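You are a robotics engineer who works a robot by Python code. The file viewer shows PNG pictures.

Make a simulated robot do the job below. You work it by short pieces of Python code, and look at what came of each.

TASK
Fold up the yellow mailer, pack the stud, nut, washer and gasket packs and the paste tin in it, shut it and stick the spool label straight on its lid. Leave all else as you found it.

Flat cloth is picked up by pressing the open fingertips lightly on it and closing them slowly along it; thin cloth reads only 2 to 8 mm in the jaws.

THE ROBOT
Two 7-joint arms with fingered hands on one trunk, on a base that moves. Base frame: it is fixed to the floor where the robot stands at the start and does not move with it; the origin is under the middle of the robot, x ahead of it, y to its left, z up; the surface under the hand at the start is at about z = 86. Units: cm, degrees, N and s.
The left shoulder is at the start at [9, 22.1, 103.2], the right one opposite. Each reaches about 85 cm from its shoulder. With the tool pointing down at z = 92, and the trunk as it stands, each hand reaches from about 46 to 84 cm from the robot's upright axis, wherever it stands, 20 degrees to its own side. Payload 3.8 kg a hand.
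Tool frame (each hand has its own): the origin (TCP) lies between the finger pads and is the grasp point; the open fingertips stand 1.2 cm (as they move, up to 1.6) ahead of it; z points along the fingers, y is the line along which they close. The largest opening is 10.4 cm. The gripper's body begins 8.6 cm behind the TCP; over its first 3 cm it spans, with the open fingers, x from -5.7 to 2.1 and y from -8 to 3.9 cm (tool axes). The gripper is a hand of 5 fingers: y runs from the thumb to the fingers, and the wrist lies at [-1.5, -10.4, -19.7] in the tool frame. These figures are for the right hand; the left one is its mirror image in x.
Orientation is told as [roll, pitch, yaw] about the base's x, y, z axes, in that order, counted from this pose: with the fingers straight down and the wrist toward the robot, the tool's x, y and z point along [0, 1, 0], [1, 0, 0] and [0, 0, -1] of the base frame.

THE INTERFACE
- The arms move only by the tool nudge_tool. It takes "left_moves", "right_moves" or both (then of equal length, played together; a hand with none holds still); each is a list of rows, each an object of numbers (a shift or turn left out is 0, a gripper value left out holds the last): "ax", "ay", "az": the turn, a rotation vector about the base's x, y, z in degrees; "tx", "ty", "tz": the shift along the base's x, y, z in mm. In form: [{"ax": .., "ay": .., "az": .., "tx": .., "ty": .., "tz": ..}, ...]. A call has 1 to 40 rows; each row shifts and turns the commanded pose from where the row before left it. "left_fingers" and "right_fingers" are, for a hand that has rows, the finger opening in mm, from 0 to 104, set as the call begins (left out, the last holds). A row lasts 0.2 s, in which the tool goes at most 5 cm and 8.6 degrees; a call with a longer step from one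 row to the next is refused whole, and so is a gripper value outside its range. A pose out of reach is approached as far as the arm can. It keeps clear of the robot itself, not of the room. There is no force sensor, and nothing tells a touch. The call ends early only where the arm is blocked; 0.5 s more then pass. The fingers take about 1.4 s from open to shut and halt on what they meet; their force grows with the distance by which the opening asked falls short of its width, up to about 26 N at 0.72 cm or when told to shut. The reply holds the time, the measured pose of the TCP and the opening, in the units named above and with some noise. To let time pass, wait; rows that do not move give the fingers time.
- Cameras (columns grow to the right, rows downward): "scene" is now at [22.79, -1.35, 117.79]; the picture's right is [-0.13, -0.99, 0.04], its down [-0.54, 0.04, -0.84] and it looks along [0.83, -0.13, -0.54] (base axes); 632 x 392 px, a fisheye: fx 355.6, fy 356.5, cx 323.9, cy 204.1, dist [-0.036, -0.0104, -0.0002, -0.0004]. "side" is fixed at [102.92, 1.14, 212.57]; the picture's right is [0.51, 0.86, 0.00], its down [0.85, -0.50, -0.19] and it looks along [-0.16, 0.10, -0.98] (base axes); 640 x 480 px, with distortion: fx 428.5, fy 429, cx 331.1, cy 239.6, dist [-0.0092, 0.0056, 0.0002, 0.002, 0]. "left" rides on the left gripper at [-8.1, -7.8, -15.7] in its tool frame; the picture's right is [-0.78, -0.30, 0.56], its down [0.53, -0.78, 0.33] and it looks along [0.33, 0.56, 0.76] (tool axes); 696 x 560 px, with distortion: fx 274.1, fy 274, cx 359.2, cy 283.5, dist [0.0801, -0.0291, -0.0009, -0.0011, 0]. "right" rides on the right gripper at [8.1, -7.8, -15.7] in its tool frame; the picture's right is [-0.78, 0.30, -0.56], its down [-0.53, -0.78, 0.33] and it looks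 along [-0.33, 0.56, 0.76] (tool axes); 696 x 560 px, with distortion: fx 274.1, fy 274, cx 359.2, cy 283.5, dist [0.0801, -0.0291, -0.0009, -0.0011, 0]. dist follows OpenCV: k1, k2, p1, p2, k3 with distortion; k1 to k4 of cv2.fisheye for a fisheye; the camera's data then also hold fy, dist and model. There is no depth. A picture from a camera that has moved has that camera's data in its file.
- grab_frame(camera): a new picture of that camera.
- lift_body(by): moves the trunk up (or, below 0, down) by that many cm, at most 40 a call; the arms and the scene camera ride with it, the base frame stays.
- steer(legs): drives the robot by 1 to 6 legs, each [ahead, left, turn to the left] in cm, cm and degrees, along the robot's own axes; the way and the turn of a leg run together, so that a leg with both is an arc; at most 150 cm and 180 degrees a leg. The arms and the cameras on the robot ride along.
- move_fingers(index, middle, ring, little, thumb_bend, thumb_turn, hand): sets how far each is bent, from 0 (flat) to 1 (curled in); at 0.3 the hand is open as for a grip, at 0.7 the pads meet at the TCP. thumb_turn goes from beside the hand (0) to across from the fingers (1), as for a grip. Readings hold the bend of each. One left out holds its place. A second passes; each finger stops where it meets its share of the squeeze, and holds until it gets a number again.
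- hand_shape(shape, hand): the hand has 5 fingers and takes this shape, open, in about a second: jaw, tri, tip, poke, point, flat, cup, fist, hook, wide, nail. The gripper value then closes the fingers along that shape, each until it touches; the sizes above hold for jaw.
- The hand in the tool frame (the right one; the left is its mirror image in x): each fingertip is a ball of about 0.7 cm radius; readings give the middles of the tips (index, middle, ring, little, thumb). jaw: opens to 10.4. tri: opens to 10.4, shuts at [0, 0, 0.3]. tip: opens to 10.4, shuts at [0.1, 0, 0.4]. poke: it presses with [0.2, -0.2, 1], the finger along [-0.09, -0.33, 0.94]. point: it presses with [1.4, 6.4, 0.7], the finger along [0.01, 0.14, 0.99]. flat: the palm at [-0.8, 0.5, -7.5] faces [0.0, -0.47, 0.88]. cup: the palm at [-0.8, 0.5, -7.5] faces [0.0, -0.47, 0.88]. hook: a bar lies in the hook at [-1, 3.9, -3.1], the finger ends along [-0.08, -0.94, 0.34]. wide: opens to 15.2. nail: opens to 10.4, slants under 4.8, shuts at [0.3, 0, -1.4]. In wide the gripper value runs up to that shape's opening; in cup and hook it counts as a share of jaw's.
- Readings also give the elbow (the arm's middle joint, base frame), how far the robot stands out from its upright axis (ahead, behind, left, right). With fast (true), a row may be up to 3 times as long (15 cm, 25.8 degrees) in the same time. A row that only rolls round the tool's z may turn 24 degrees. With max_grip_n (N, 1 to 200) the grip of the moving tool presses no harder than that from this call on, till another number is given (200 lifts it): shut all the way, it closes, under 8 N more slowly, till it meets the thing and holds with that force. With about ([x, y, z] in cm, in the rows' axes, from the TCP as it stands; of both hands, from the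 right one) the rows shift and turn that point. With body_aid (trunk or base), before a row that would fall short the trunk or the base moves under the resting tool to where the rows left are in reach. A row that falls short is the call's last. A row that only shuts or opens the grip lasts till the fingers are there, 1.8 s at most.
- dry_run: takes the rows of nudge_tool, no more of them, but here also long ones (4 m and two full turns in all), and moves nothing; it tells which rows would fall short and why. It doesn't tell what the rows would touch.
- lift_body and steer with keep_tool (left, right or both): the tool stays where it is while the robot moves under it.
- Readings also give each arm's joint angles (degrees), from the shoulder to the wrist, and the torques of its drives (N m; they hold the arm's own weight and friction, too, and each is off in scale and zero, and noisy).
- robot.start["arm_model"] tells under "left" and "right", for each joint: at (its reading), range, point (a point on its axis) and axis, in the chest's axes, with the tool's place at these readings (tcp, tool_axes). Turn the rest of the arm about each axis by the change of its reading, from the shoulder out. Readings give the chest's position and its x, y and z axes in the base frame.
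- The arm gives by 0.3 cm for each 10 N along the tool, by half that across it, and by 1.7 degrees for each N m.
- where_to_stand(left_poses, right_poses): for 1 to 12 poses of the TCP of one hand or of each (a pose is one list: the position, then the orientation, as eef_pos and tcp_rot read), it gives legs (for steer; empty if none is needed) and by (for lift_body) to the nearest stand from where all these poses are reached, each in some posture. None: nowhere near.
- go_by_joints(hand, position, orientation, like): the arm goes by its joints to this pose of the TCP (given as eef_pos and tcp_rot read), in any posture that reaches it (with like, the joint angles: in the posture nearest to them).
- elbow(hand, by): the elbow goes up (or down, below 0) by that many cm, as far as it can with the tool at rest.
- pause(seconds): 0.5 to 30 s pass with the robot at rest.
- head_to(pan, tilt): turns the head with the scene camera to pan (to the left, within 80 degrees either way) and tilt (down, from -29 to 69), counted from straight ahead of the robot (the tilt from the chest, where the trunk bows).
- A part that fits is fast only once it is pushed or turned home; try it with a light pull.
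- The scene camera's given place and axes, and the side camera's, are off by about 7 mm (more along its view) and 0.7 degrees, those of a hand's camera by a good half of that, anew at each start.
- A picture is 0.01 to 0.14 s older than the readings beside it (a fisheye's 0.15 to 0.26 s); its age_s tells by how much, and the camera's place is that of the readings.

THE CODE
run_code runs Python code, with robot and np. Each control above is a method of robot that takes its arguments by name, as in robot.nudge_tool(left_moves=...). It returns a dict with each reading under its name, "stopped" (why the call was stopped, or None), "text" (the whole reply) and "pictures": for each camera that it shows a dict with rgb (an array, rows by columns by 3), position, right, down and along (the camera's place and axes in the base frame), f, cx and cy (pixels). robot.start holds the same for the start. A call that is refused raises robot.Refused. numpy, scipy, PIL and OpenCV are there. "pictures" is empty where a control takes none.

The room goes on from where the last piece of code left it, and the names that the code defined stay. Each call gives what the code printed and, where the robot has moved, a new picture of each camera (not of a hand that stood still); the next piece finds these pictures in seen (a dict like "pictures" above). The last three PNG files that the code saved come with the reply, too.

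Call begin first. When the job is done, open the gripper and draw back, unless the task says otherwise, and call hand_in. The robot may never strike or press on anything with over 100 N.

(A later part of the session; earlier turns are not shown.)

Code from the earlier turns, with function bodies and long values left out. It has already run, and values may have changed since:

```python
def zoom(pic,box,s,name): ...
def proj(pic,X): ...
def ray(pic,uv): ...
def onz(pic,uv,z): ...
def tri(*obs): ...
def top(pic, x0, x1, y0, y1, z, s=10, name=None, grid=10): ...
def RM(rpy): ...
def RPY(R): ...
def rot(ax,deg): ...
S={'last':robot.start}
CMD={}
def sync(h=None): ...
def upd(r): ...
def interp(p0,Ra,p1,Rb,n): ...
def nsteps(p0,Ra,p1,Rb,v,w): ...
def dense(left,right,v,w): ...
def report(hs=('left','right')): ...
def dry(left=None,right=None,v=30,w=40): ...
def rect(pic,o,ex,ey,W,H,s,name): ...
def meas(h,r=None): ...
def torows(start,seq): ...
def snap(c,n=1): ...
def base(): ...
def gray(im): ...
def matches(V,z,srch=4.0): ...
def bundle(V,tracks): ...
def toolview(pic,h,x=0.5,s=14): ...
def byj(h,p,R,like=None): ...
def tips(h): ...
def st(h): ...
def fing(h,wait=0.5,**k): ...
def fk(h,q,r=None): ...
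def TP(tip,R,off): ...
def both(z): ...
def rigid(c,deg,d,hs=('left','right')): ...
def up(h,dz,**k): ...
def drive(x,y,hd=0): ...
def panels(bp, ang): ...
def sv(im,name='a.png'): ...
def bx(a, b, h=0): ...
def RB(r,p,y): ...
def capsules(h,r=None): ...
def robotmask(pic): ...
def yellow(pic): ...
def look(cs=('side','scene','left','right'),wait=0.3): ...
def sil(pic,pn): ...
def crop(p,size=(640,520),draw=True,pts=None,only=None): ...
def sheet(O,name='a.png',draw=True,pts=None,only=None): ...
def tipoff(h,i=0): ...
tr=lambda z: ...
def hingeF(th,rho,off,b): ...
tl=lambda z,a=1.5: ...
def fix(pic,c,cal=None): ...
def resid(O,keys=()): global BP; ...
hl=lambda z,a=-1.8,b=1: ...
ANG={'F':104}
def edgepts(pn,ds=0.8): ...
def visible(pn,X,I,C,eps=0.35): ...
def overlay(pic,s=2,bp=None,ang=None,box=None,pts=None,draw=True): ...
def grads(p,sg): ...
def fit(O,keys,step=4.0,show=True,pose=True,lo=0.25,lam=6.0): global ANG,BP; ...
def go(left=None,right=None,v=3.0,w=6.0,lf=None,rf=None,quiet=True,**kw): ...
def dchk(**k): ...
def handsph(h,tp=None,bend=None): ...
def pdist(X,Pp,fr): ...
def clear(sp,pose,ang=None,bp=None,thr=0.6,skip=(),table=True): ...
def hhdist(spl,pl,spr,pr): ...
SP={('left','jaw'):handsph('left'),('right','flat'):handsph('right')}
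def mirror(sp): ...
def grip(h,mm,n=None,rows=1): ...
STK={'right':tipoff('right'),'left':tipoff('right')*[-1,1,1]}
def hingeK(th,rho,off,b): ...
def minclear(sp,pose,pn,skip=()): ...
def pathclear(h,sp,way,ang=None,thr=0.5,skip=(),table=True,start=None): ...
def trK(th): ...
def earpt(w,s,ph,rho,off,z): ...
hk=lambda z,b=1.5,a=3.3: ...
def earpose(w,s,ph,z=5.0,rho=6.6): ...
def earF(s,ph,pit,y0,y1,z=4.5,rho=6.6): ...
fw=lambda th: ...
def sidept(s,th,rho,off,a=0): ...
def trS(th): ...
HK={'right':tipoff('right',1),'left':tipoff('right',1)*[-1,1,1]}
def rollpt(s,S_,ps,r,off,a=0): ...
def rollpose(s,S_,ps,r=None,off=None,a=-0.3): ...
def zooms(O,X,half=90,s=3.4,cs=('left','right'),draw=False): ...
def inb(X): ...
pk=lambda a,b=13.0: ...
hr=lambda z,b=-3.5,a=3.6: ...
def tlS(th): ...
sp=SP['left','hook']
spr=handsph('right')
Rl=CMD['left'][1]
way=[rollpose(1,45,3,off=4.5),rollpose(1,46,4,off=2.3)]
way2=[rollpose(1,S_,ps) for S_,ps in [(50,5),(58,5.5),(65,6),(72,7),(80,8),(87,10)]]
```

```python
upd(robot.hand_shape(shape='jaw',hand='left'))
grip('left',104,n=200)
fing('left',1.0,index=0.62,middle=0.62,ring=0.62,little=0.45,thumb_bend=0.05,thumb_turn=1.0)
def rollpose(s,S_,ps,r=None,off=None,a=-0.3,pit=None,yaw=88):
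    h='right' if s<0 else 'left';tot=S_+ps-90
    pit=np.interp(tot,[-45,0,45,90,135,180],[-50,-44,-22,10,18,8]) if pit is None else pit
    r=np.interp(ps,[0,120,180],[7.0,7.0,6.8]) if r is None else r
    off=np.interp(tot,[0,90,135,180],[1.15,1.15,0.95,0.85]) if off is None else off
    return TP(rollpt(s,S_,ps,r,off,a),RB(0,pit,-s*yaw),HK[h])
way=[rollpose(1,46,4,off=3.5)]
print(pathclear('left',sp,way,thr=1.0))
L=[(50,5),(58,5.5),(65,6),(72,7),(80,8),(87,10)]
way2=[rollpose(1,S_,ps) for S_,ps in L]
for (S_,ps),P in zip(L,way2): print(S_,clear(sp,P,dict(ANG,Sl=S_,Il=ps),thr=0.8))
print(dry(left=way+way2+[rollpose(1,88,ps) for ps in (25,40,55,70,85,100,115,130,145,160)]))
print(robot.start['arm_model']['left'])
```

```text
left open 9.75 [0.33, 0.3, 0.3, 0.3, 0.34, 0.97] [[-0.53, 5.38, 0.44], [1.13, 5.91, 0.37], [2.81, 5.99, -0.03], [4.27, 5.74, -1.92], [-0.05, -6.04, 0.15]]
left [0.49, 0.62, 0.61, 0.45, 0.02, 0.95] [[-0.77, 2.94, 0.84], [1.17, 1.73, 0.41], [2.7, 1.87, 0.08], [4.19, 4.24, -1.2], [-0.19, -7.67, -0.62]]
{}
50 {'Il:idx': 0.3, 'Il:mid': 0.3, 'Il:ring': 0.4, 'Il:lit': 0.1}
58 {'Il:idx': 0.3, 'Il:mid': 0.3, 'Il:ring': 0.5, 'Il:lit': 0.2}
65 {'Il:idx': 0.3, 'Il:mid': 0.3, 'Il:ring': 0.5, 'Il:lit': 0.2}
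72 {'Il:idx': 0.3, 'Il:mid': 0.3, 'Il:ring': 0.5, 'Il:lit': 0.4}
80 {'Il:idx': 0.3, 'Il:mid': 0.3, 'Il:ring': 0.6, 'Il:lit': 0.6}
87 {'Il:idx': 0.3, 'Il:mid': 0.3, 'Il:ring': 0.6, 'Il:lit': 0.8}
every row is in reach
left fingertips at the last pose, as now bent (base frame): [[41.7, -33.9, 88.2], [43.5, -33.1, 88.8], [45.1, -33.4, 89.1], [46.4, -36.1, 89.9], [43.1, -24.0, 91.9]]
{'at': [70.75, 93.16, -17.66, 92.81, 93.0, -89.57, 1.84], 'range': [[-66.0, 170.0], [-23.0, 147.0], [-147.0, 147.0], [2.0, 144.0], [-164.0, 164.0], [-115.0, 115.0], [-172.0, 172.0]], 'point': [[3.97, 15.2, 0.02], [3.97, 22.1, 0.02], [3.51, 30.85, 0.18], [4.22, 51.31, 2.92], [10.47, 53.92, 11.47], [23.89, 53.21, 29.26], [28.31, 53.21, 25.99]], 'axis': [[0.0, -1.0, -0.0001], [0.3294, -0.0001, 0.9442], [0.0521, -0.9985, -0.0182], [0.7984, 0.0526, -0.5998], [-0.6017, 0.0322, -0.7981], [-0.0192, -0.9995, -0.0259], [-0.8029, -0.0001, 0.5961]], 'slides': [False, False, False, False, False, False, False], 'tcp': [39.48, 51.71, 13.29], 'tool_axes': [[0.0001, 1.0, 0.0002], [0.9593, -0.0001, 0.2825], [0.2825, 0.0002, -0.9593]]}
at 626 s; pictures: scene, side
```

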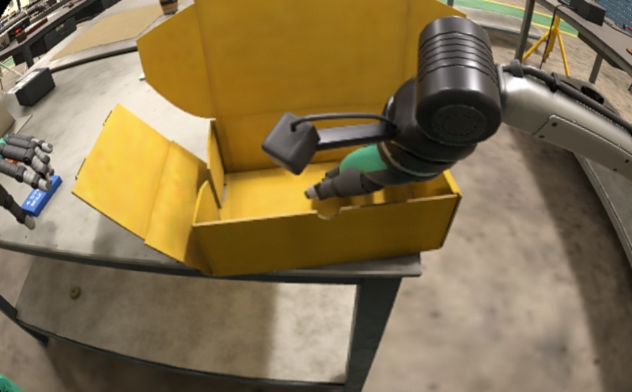

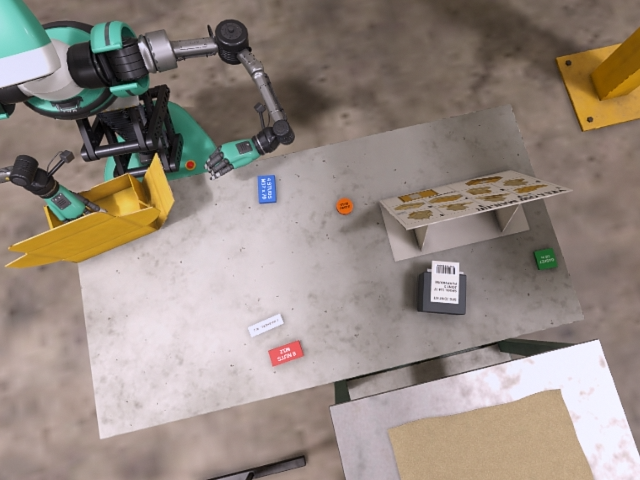

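```python
fing('left',1.0,index=0.68)
go(left=way)
go(left=way2,v=2.0,w=5)
O=look();fit(O,['Sl','Il'])
report()
```

```text
left [0.67, 0.62, 0.61, 0.45, 0.02, 0.95] [[-0.52, 1.01, 0.41], [1.17, 1.73, 0.41], [2.7, 1.87, 0.08], [4.19, 4.24, -1.2], [-0.19, -7.67, -0.62]]
BP [ 53.22 -27.25  10.07] {'F': 90.5, 'K': 85.5, 'L': 0.2, 'Kr': 90, 'T': 0, 'Fr': 90, 'Sr': 88.0, 'Ir': 180, 'Kl': 91.0, 'Fl': 93.5, 'Sl': 90.8, 'Il': 1.5}
left pos [ 49.36 -12.69 101.49] rpy [  0.1 -40.8 -78.1] err [ 0.22  0.   -0.16] ang 0.3 open 7.21 q [144.4, 93.2, -119.8, 120.7, 159.7, -52.2, -68.0]
right pos [ 47.12 -33.04  87.57] rpy [-0.3 14.8 24.2] err [-0.09  0.29  0.5 ] ang 2.2 open 0.0 q [99.5, 37.9, -76.3, 124.8, 73.0, -89.8, 58.6]
at 633 s; pictures: scene, left, side, a.png
```

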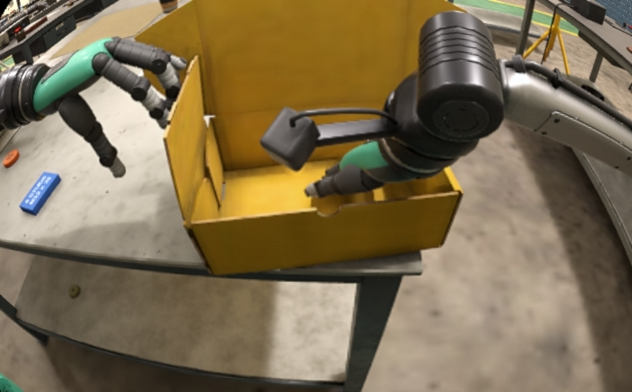

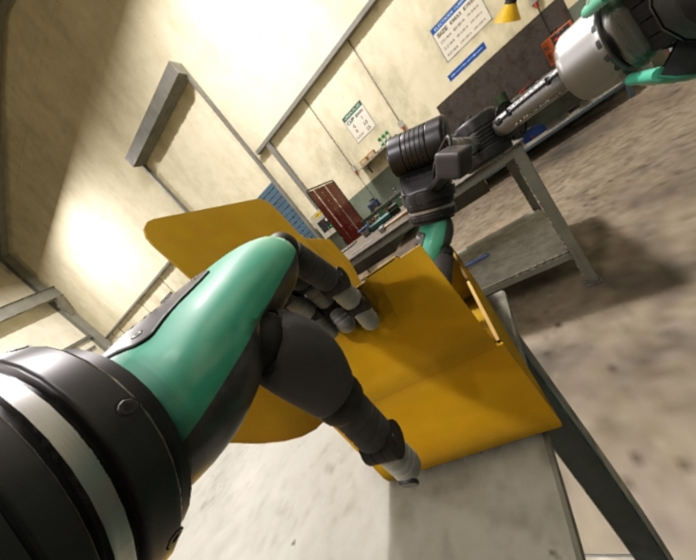

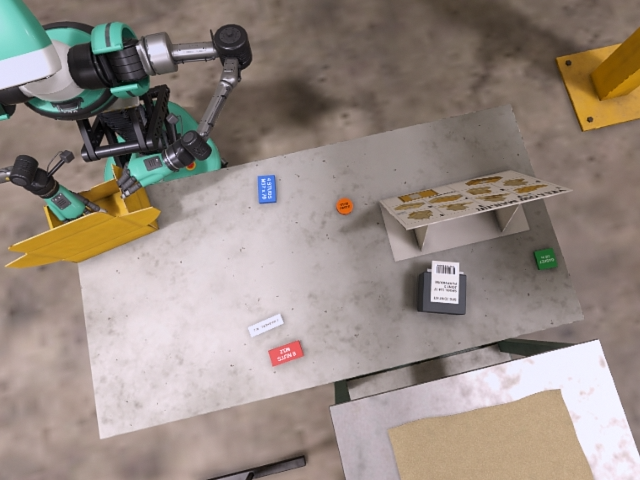

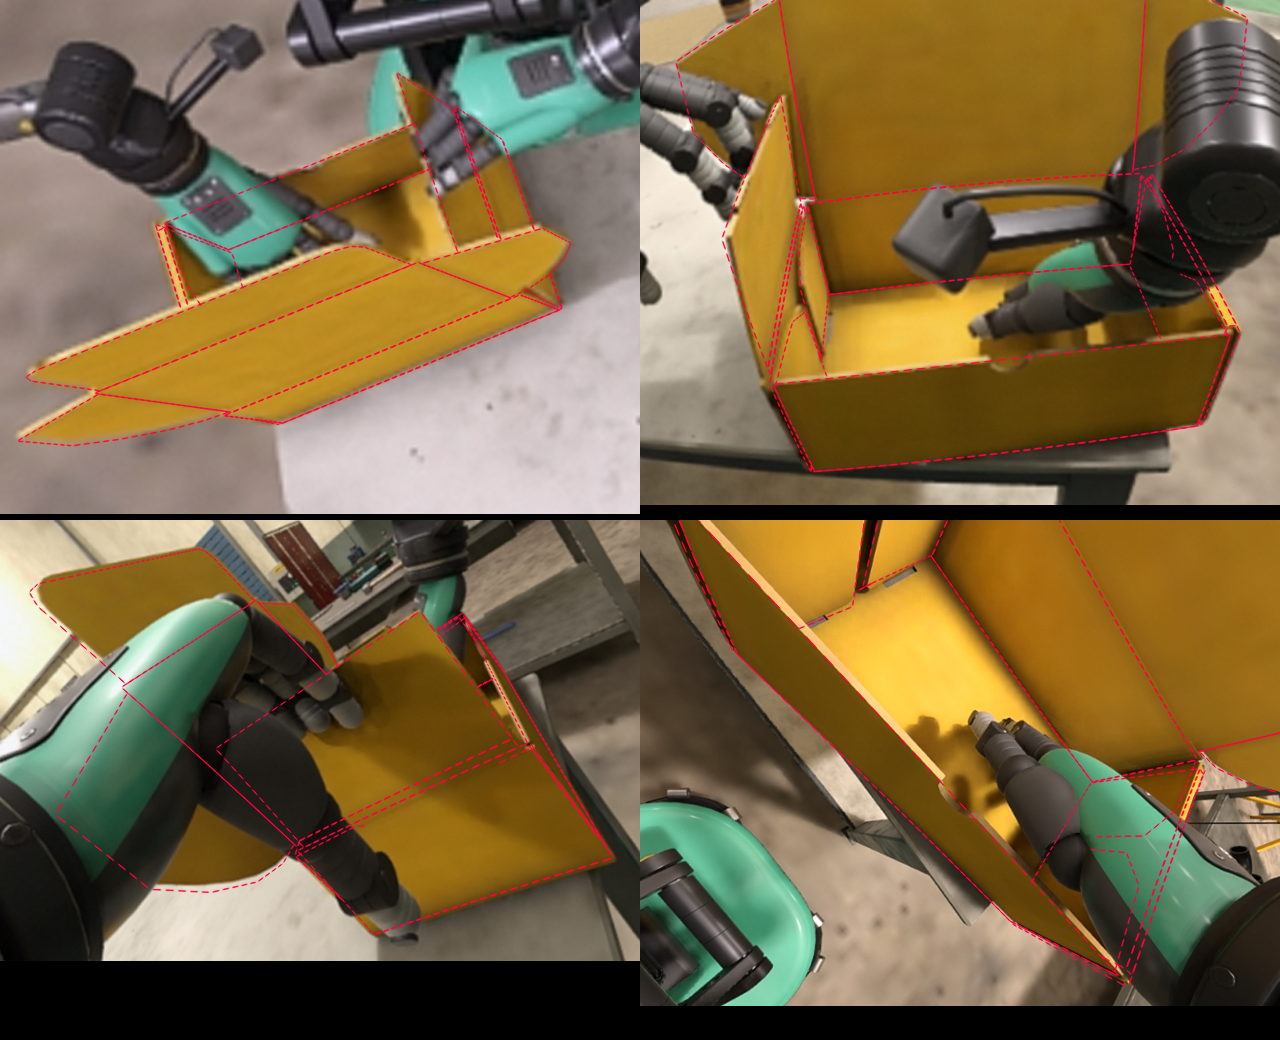

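```python
fing('left',0.5,index=0.62)
go(left=[rollpose(1,88,ps) for ps in (20,30,40,50,60,70,80,90,100)],v=2.0,w=5)
ANG['Il']=95
O=look();fit(O,['Sl','Il'])
report()
```

```text
left [0.62, 0.62, 0.62, 0.45, 0.02, 0.95] [[-0.61, 1.81, 0.38], [0.94, 2.05, 0.35], [2.62, 1.78, 0.08], [4.19, 4.24, -1.2], [-0.19, -7.67, -0.62]]
BP [ 53.22 -27.33  10.3 ] {'F': 90.5, 'K': 85.5, 'L': 0.2, 'Kr': 90, 'T': 0, 'Fr': 90, 'Sr': 88.0, 'Ir': 180, 'Kl': 91.0, 'Fl': 93.5, 'Sl': 87.5, 'Il': 100.2}
left pos [ 50.71 -20.42  96.01] rpy [  0.3  11.3 -77.6] err [ 0.19  0.06 -0.13] ang 0.4 open 7.89 q [149.0, 49.5, -118.1, 113.6, 126.8, -62.2, -22.3]
right pos [ 47.14 -33.05  87.55] rpy [-0.1 15.  24.2] err [-0.07  0.28  0.48] ang 2.0 open 0.0 q [99.5, 37.9, -76.3, 124.7, 73.0, -89.8, 58.5]
at 639 s; pictures: scene, left, side, a.png
```

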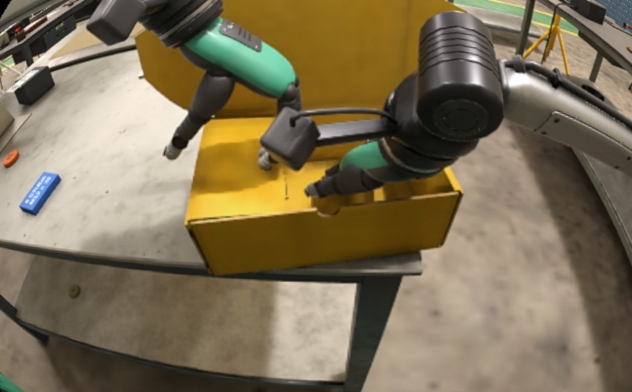

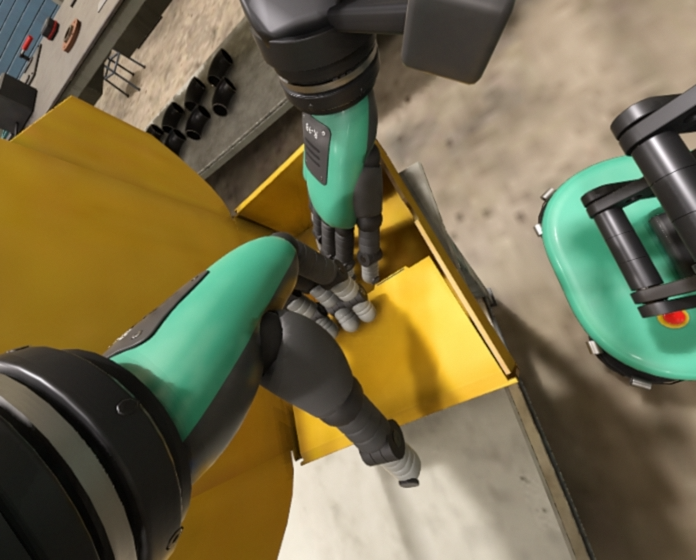

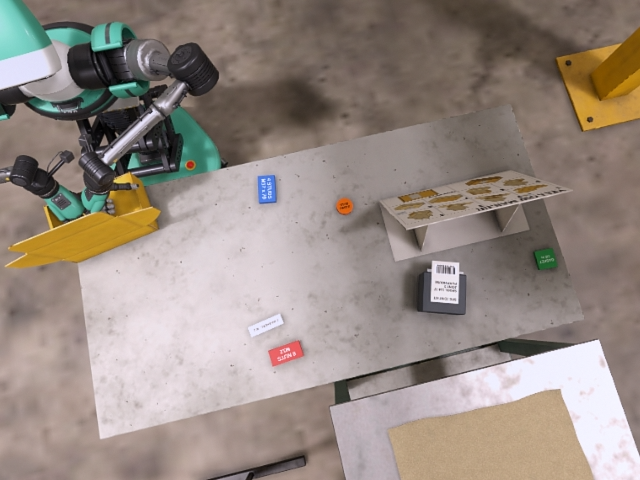

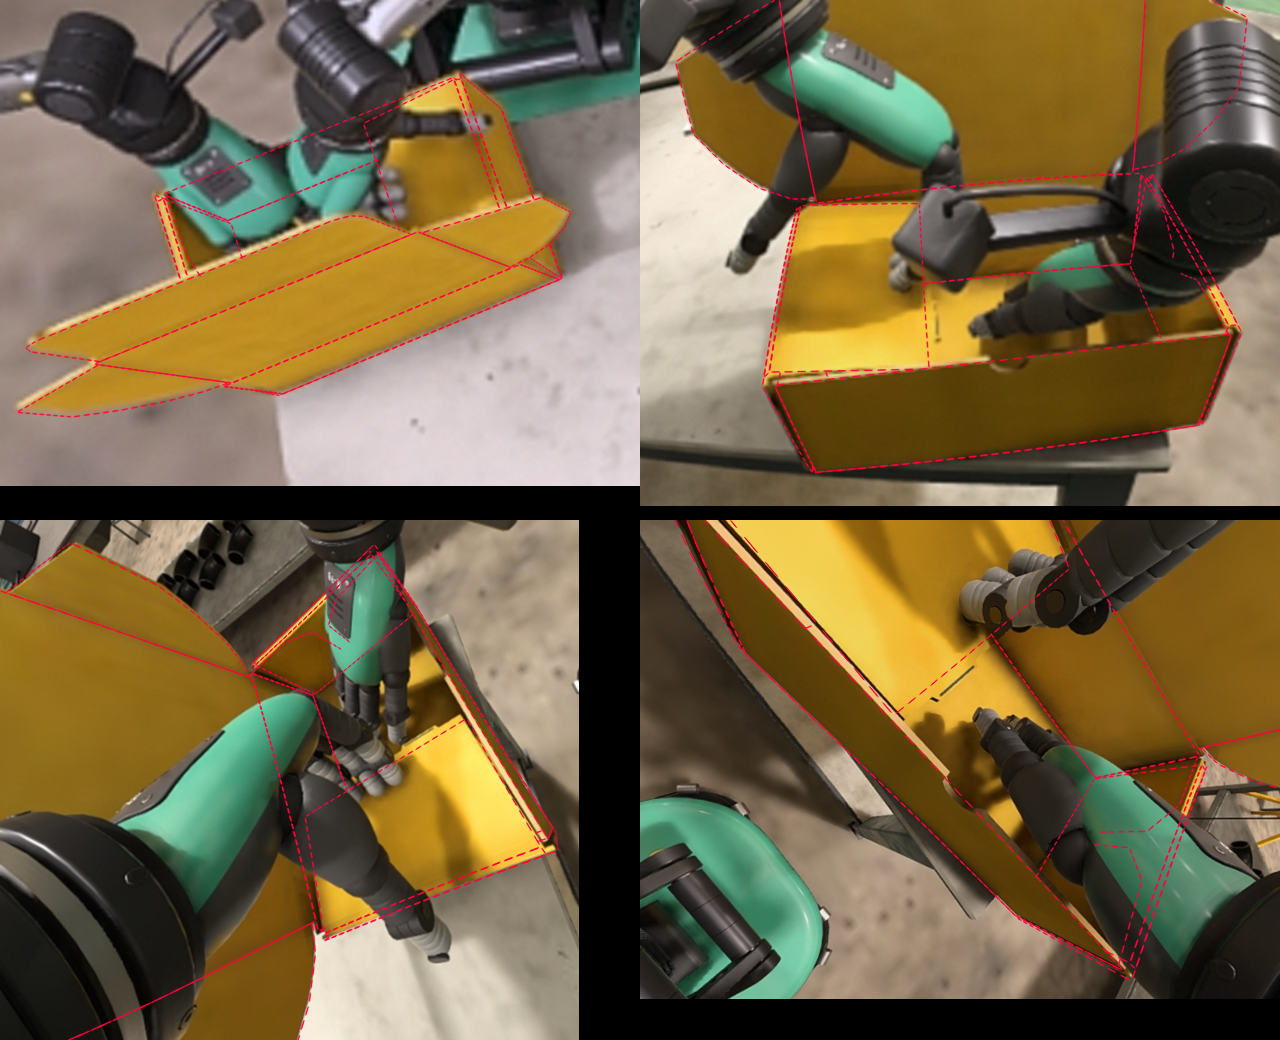

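```python
go(left=[rollpose(1,88,ps) for ps in (110,120,130,140,150,158)],v=1.6,w=5)
ANG['Il']=155
O=look();fit(O,['Sl','Il'])
report();print(inb(tips('left')).round(2) if np.ndim(tips('left'))==2 else tips('left'))
```

```text
BP [ 53.22 -27.33  10.08] {'F': 90.5, 'K': 85.5, 'L': 0.2, 'Kr': 90, 'T': 0, 'Fr': 90, 'Sr': 88.0, 'Ir': 180, 'Kl': 91.0, 'Fl': 93.5, 'Sl': 87.5, 'Il': 187.2}
left pos [ 50.02 -17.5   89.74] rpy [ -0.3  13.2 -77.7] err [ 0.11 -0.19 -0.15] ang 0.3 open 7.81 q [142.3, 55.6, -121.0, 118.7, 117.6, -59.4, -22.9]
right pos [ 47.15 -33.06  87.55] rpy [-0.1 14.9 24.2] err [-0.06  0.27  0.48] ang 2.1 open 0.0 q [99.0, 38.0, -76.8, 124.6, 72.5, -89.3, 58.4]
Traceback (most recent call last):
  File "code83", line 4, in <module>
    report();print(inb(tips('left')).round(2) if np.ndim(tips('left'))==2 else tips('left'))
                   ~~~^^^^^^^^^^^^^^
  File "code64", line 2, in inb
    def inb(X): return rot([0,0,1],-BP[2])@(np.asarray(X)-bx(0,0,0))
                       ~~~~~~~~~~~~~~~~~~~^^~~~~~~~~~~~~~~~~~~~~~~~~
ValueError: matmul: Input operand 1 has a mismatch in its core dimension 0, with gufunc signature (n?,k),(k,m?)->(n?,m?) (size 5 is different from 3)
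at 641 s; pictures: scene, left, side, a.png
```

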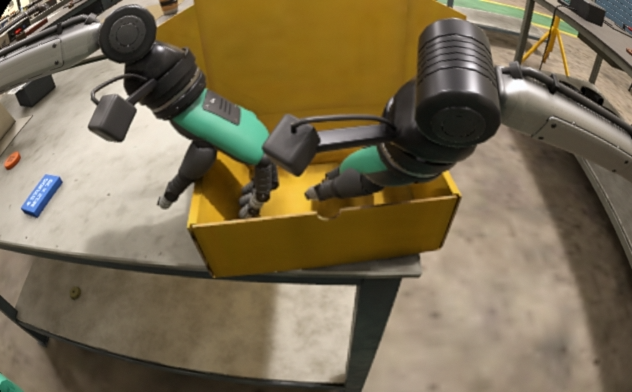

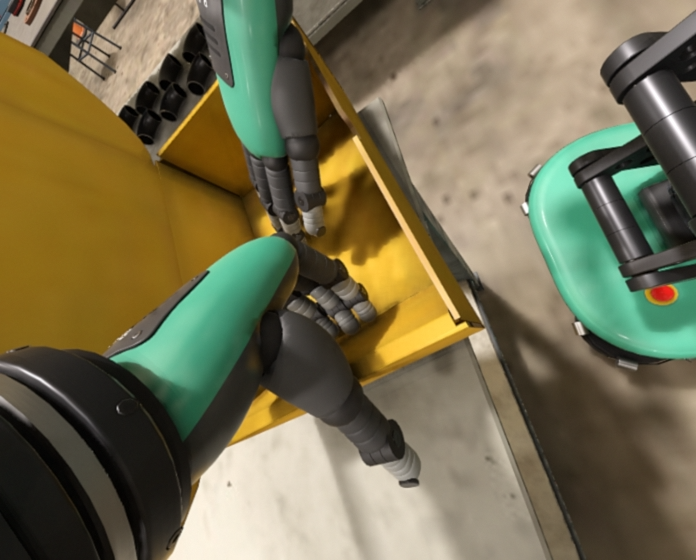

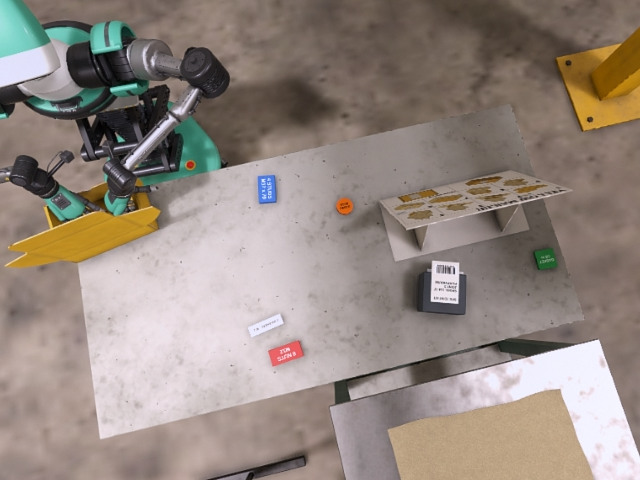

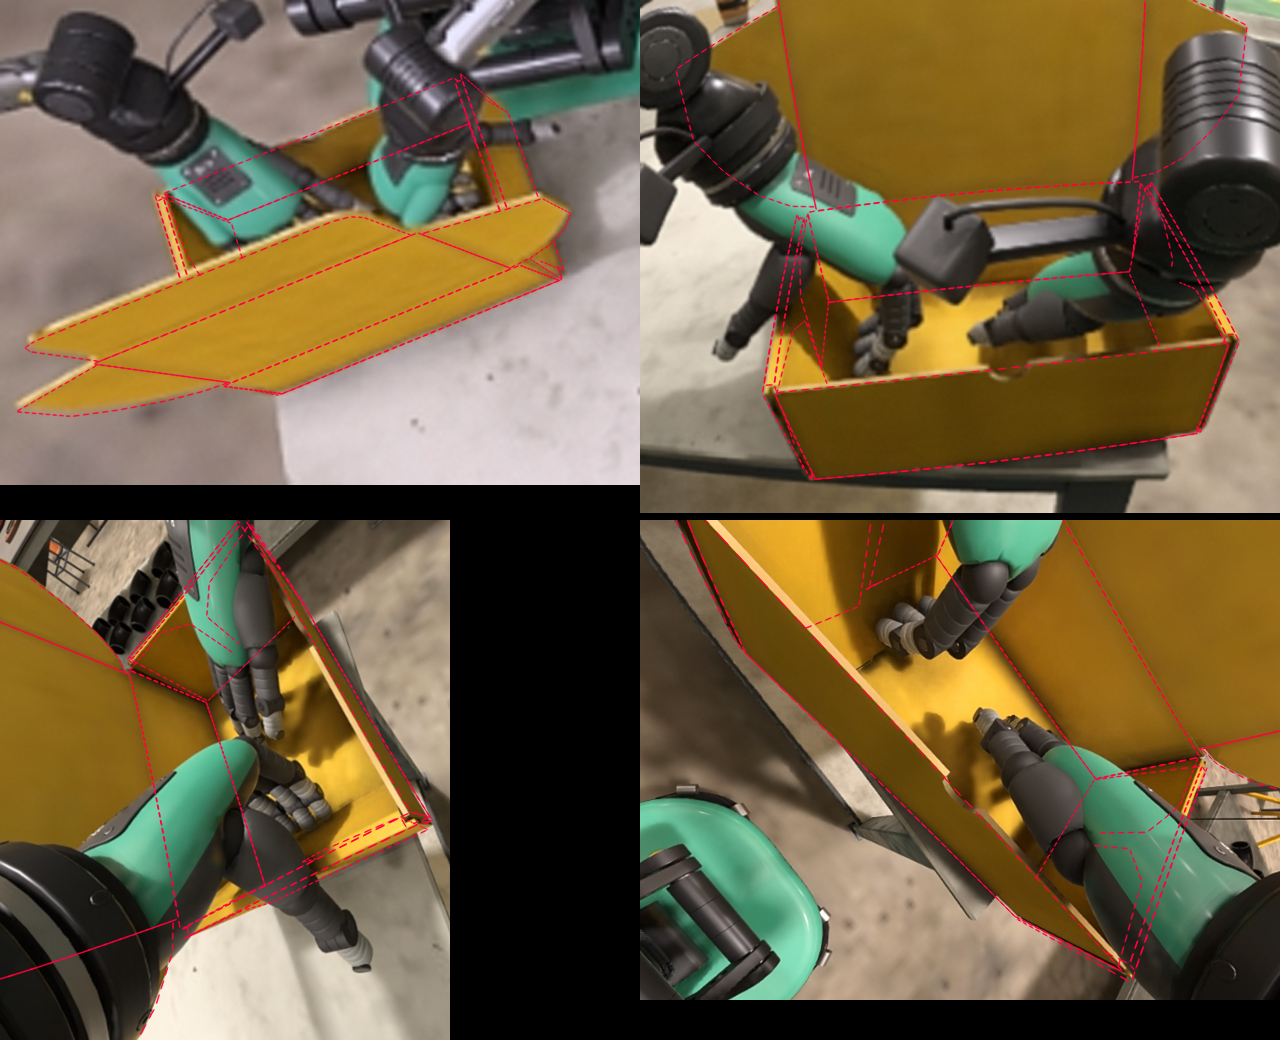

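```python
ANG['Il']=160
def tb(h): return np.array([inb(t) for t in tips(h)]).round(2)
print(tb('left'))
P=TP(bx(-0.3,9.3,2.7),RB(0,6,-89),HK['left']);P2=TP(bx(-0.3,9.8,2.7),RB(0,1,-90),HK['left'])
go(left=[P,P2],v=1.0,w=4)
print(tb('left'), inb(meas('left')[0]))
fing('left',0.6,thumb_bend=0.45)
print(tb('left'))
O=look();sheet(O,draw=False)
```

```text
[[-1.97  8.83  2.94]
 [-0.3   9.03  3.  ]
 [ 1.24  8.63  3.19]
 [ 2.92  6.    3.87]
 [-1.91 17.55  6.05]]
[[-1.89  9.81  2.68]
 [-0.18  9.68  2.62]
 [ 1.32  9.69  2.97]
 [ 2.89  7.21  4.21]
 [-1.51 19.12  3.83]] [-1.31 11.46  3.08]
left [0.62, 0.63, 0.61, 0.45, 0.49, 1.0] [[-0.51, 1.73, 0.36], [1.03, 1.54, 0.45], [2.62, 1.78, 0.08], [4.19, 4.24, -1.2], [-0.02, -4.09, 0.28]]
[[-1.85  9.67  2.69]
 [-0.31  9.87  2.61]
 [ 1.28  9.62  2.98]
 [ 2.85  7.15  4.23]
 [-1.38 15.49  2.86]]
at 645 s; pictures: scene, left, side, a.png
```

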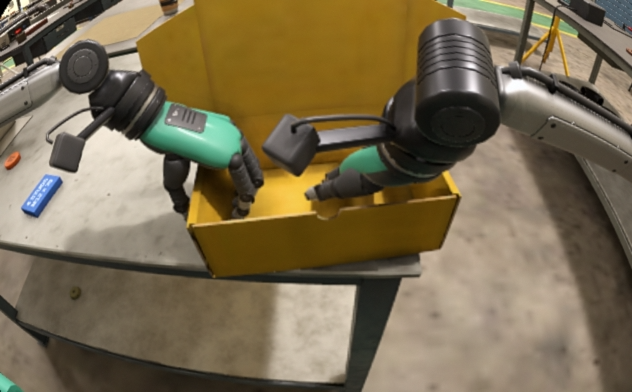

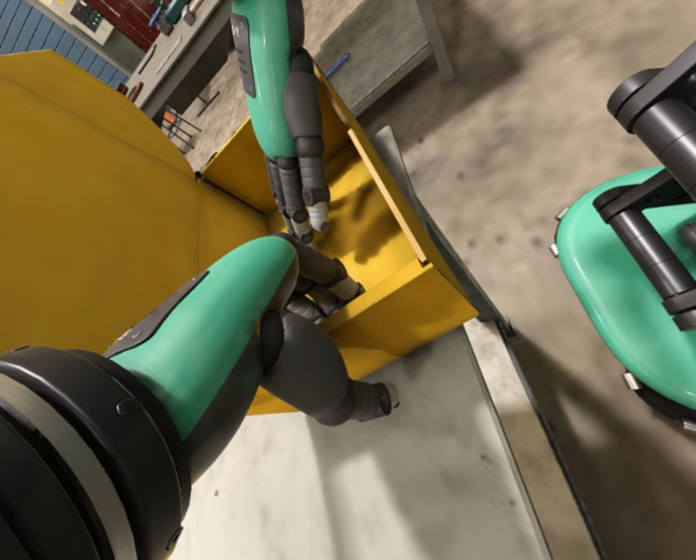

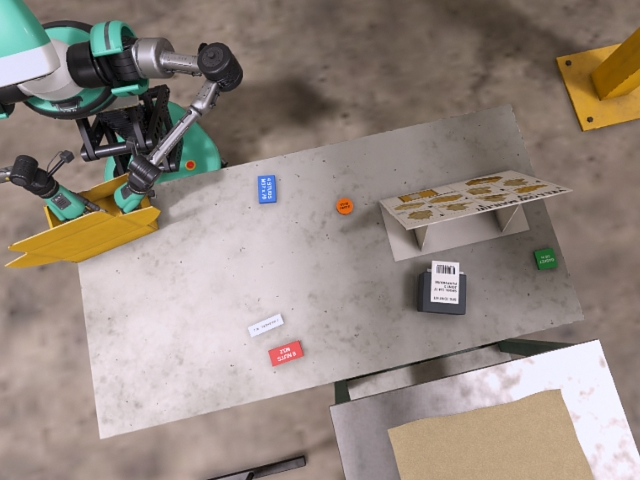

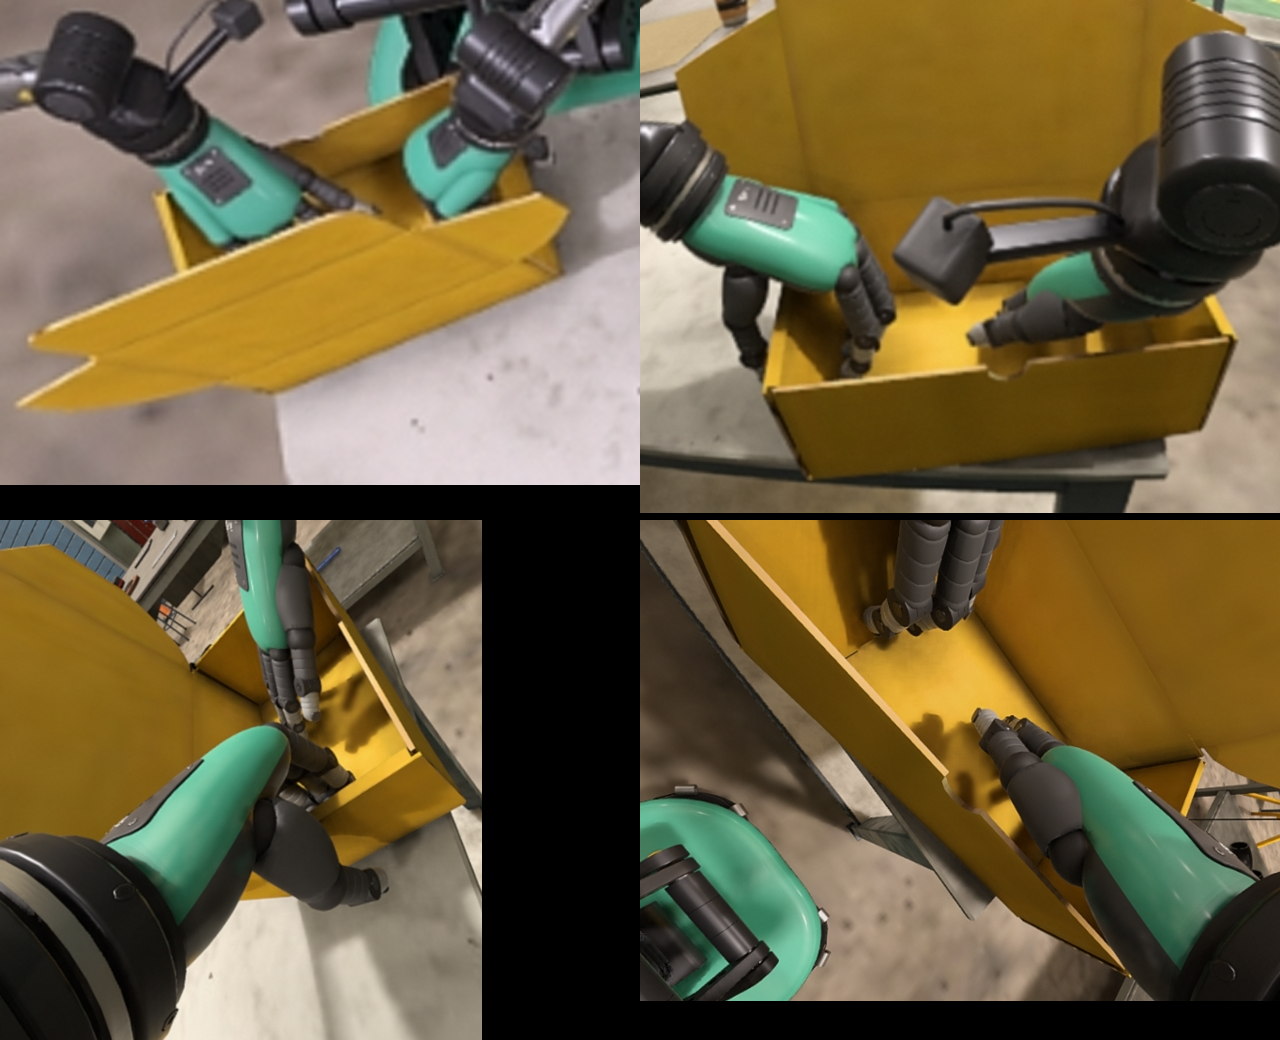

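```python
fing('left',0.5,thumb_bend=0.58)
print(tb('left'))
Rw=RB(0,1,-90)
for mm,b in [(22,12.1),(13,12.4),(0,12.5)]:
    go(left=(bx(-1.4,b,2.9),Rw),v=0.25,lf=mm,max_grip_n=200)
    upd(robot.pause(seconds=0.6))
    print(mm,S['last']['left_opening'],tb('left').tolist(),inb(meas('left')[0]).round(2))
ANG['Il']=180
O=look();fit(O,['Sl'])
sv(zooms(O,bx(0,11,1),half=120,s=2.6,cs=('right','left')),'b.png')
```

```text
left [0.62, 0.62, 0.61, 0.45, 0.56, 1.0] [[-0.5, 1.6, 0.42], [1.03, 1.74, 0.4], [2.62, 1.78, 0.08], [4.19, 4.24, -1.2], [0.02, -2.52, 0.33]]
[[-1.77  9.86  2.67]
 [-0.24  9.73  2.69]
 [ 1.35  9.68  3.02]
 [ 2.92  7.21  4.26]
 [-1.26 13.98  2.83]]
22 2.33 [[-1.78, 9.92, 2.53], [-0.04, 10.01, 2.54], [1.61, 10.18, 2.98], [3.13, 10.37, 4.14], [-1.22, 13.78, 2.67]] [-1.19 11.79  2.93]
13 1.66 [[-1.79, 11.28, 2.51], [-0.22, 11.41, 2.34], [1.53, 11.23, 2.76], [3.03, 11.26, 3.85], [-1.26, 13.75, 2.63]] [-1.29 12.41  2.72]
0 0.79 [[-1.88, 11.66, 2.38], [-0.08, 11.53, 2.38], [1.41, 11.6, 2.83], [3.09, 11.64, 3.9], [-1.25, 13.47, 2.68]] [-1.27 12.46  2.71]
BP [ 53.22 -27.48  10.98] {'F': 90.5, 'K': 85.5, 'L': 0.2, 'Kr': 90, 'T': 0, 'Fr': 90, 'Sr': 88.0, 'Ir': 180, 'Kl': 91.0, 'Fl': 93.5, 'Sl': 88.5, 'Il': 180}
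at 652 s; pictures: scene, left, side, a.png, b.png
```

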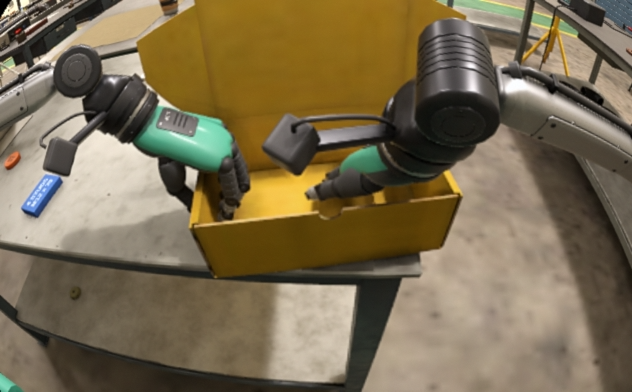

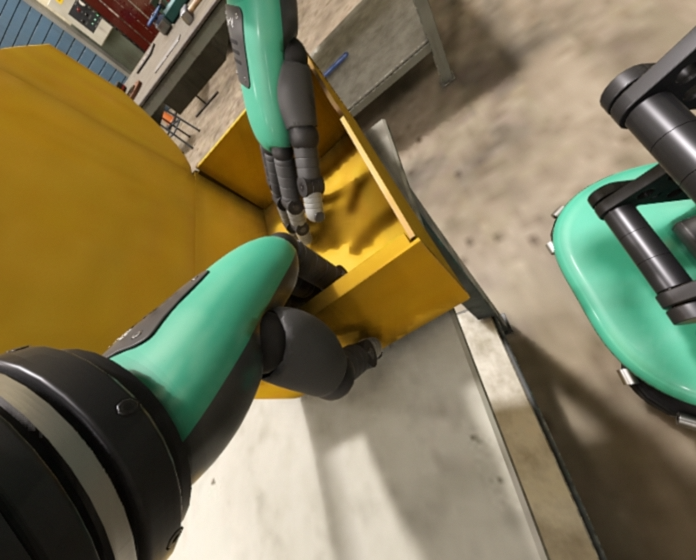

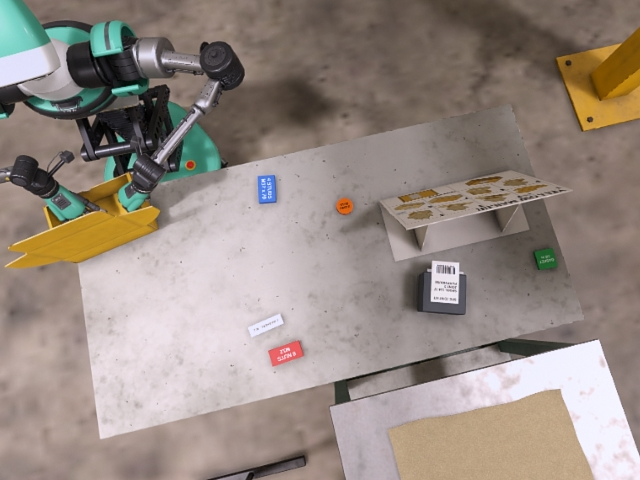

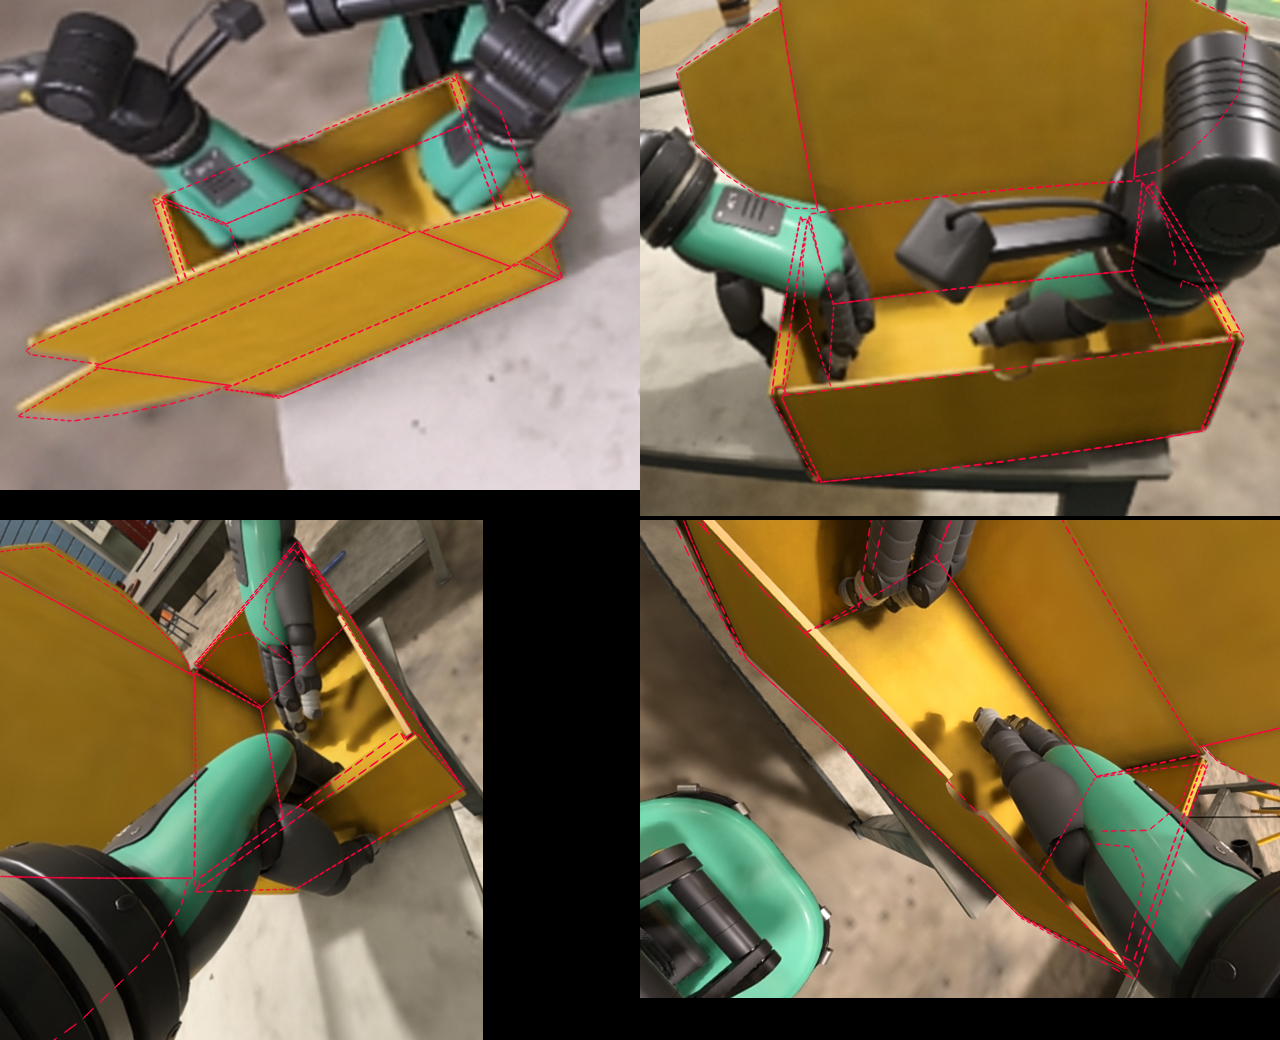

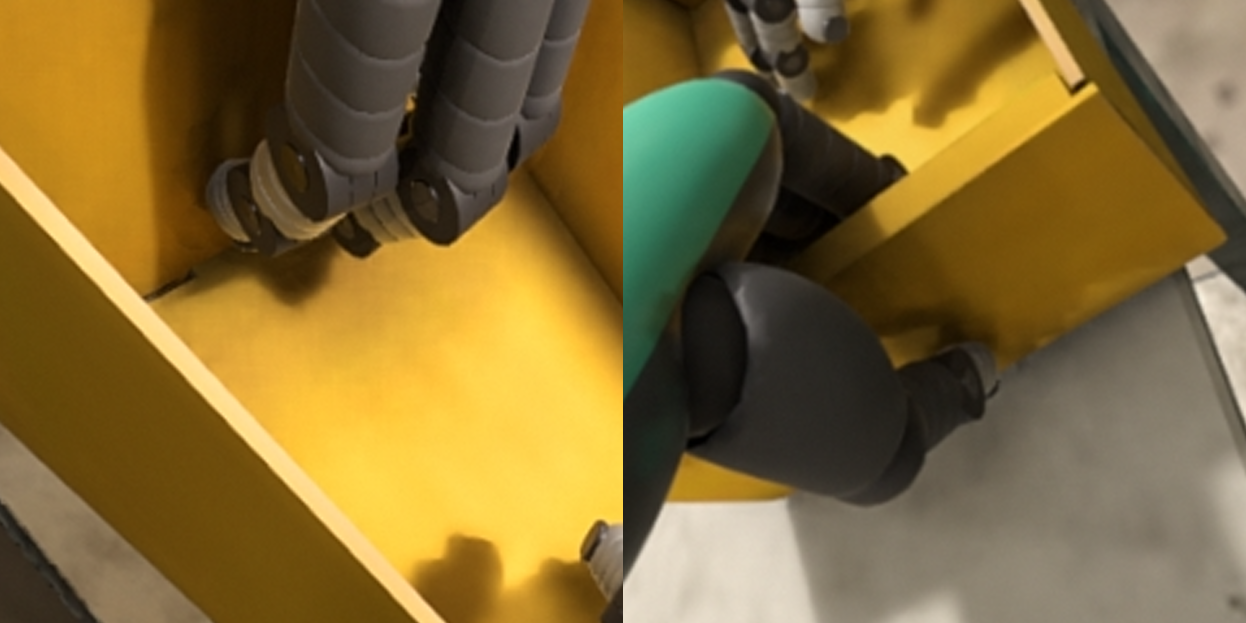

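```python
grip('left',20,rows=2);grip('left',45,rows=2)
go(left=(bx(-1.4,12.4,11.5),RB(0,1,-90)),v=1.5)
O=look();fit(O,['Sl','K','L'])
sv(zooms(O,bx(0,11,1),half=120,s=2.6,cs=('right','left')),'b.png')
```

```text
left open 1.93 [0.62, 0.63, 0.63, 0.62, 0.62, 1.0] [[-0.6, 1.65, 0.36], [1.14, 1.66, 0.43], [2.73, 1.64, 0.01], [4.34, 1.9, -1.21], [-0.03, -1.78, 0.25]]
left open 4.41 [0.52, 0.53, 0.53, 0.52, 0.54, 1.0] [[-0.6, 2.99, 0.37], [1.15, 3.05, 0.4], [2.67, 3.07, -0.03], [4.28, 3.25, -1.15], [0.04, -2.99, 0.26]]
BP [ 53.19 -27.4   10.75] {'F': 90.5, 'K': 85.5, 'L': 1.2, 'Kr': 90, 'T': 0, 'Fr': 90, 'Sr': 88.0, 'Ir': 180, 'Kl': 91.0, 'Fl': 93.5, 'Sl': 88.8, 'Il': 180}
at 657 s; pictures: scene, left, side, a.png, b.png
```

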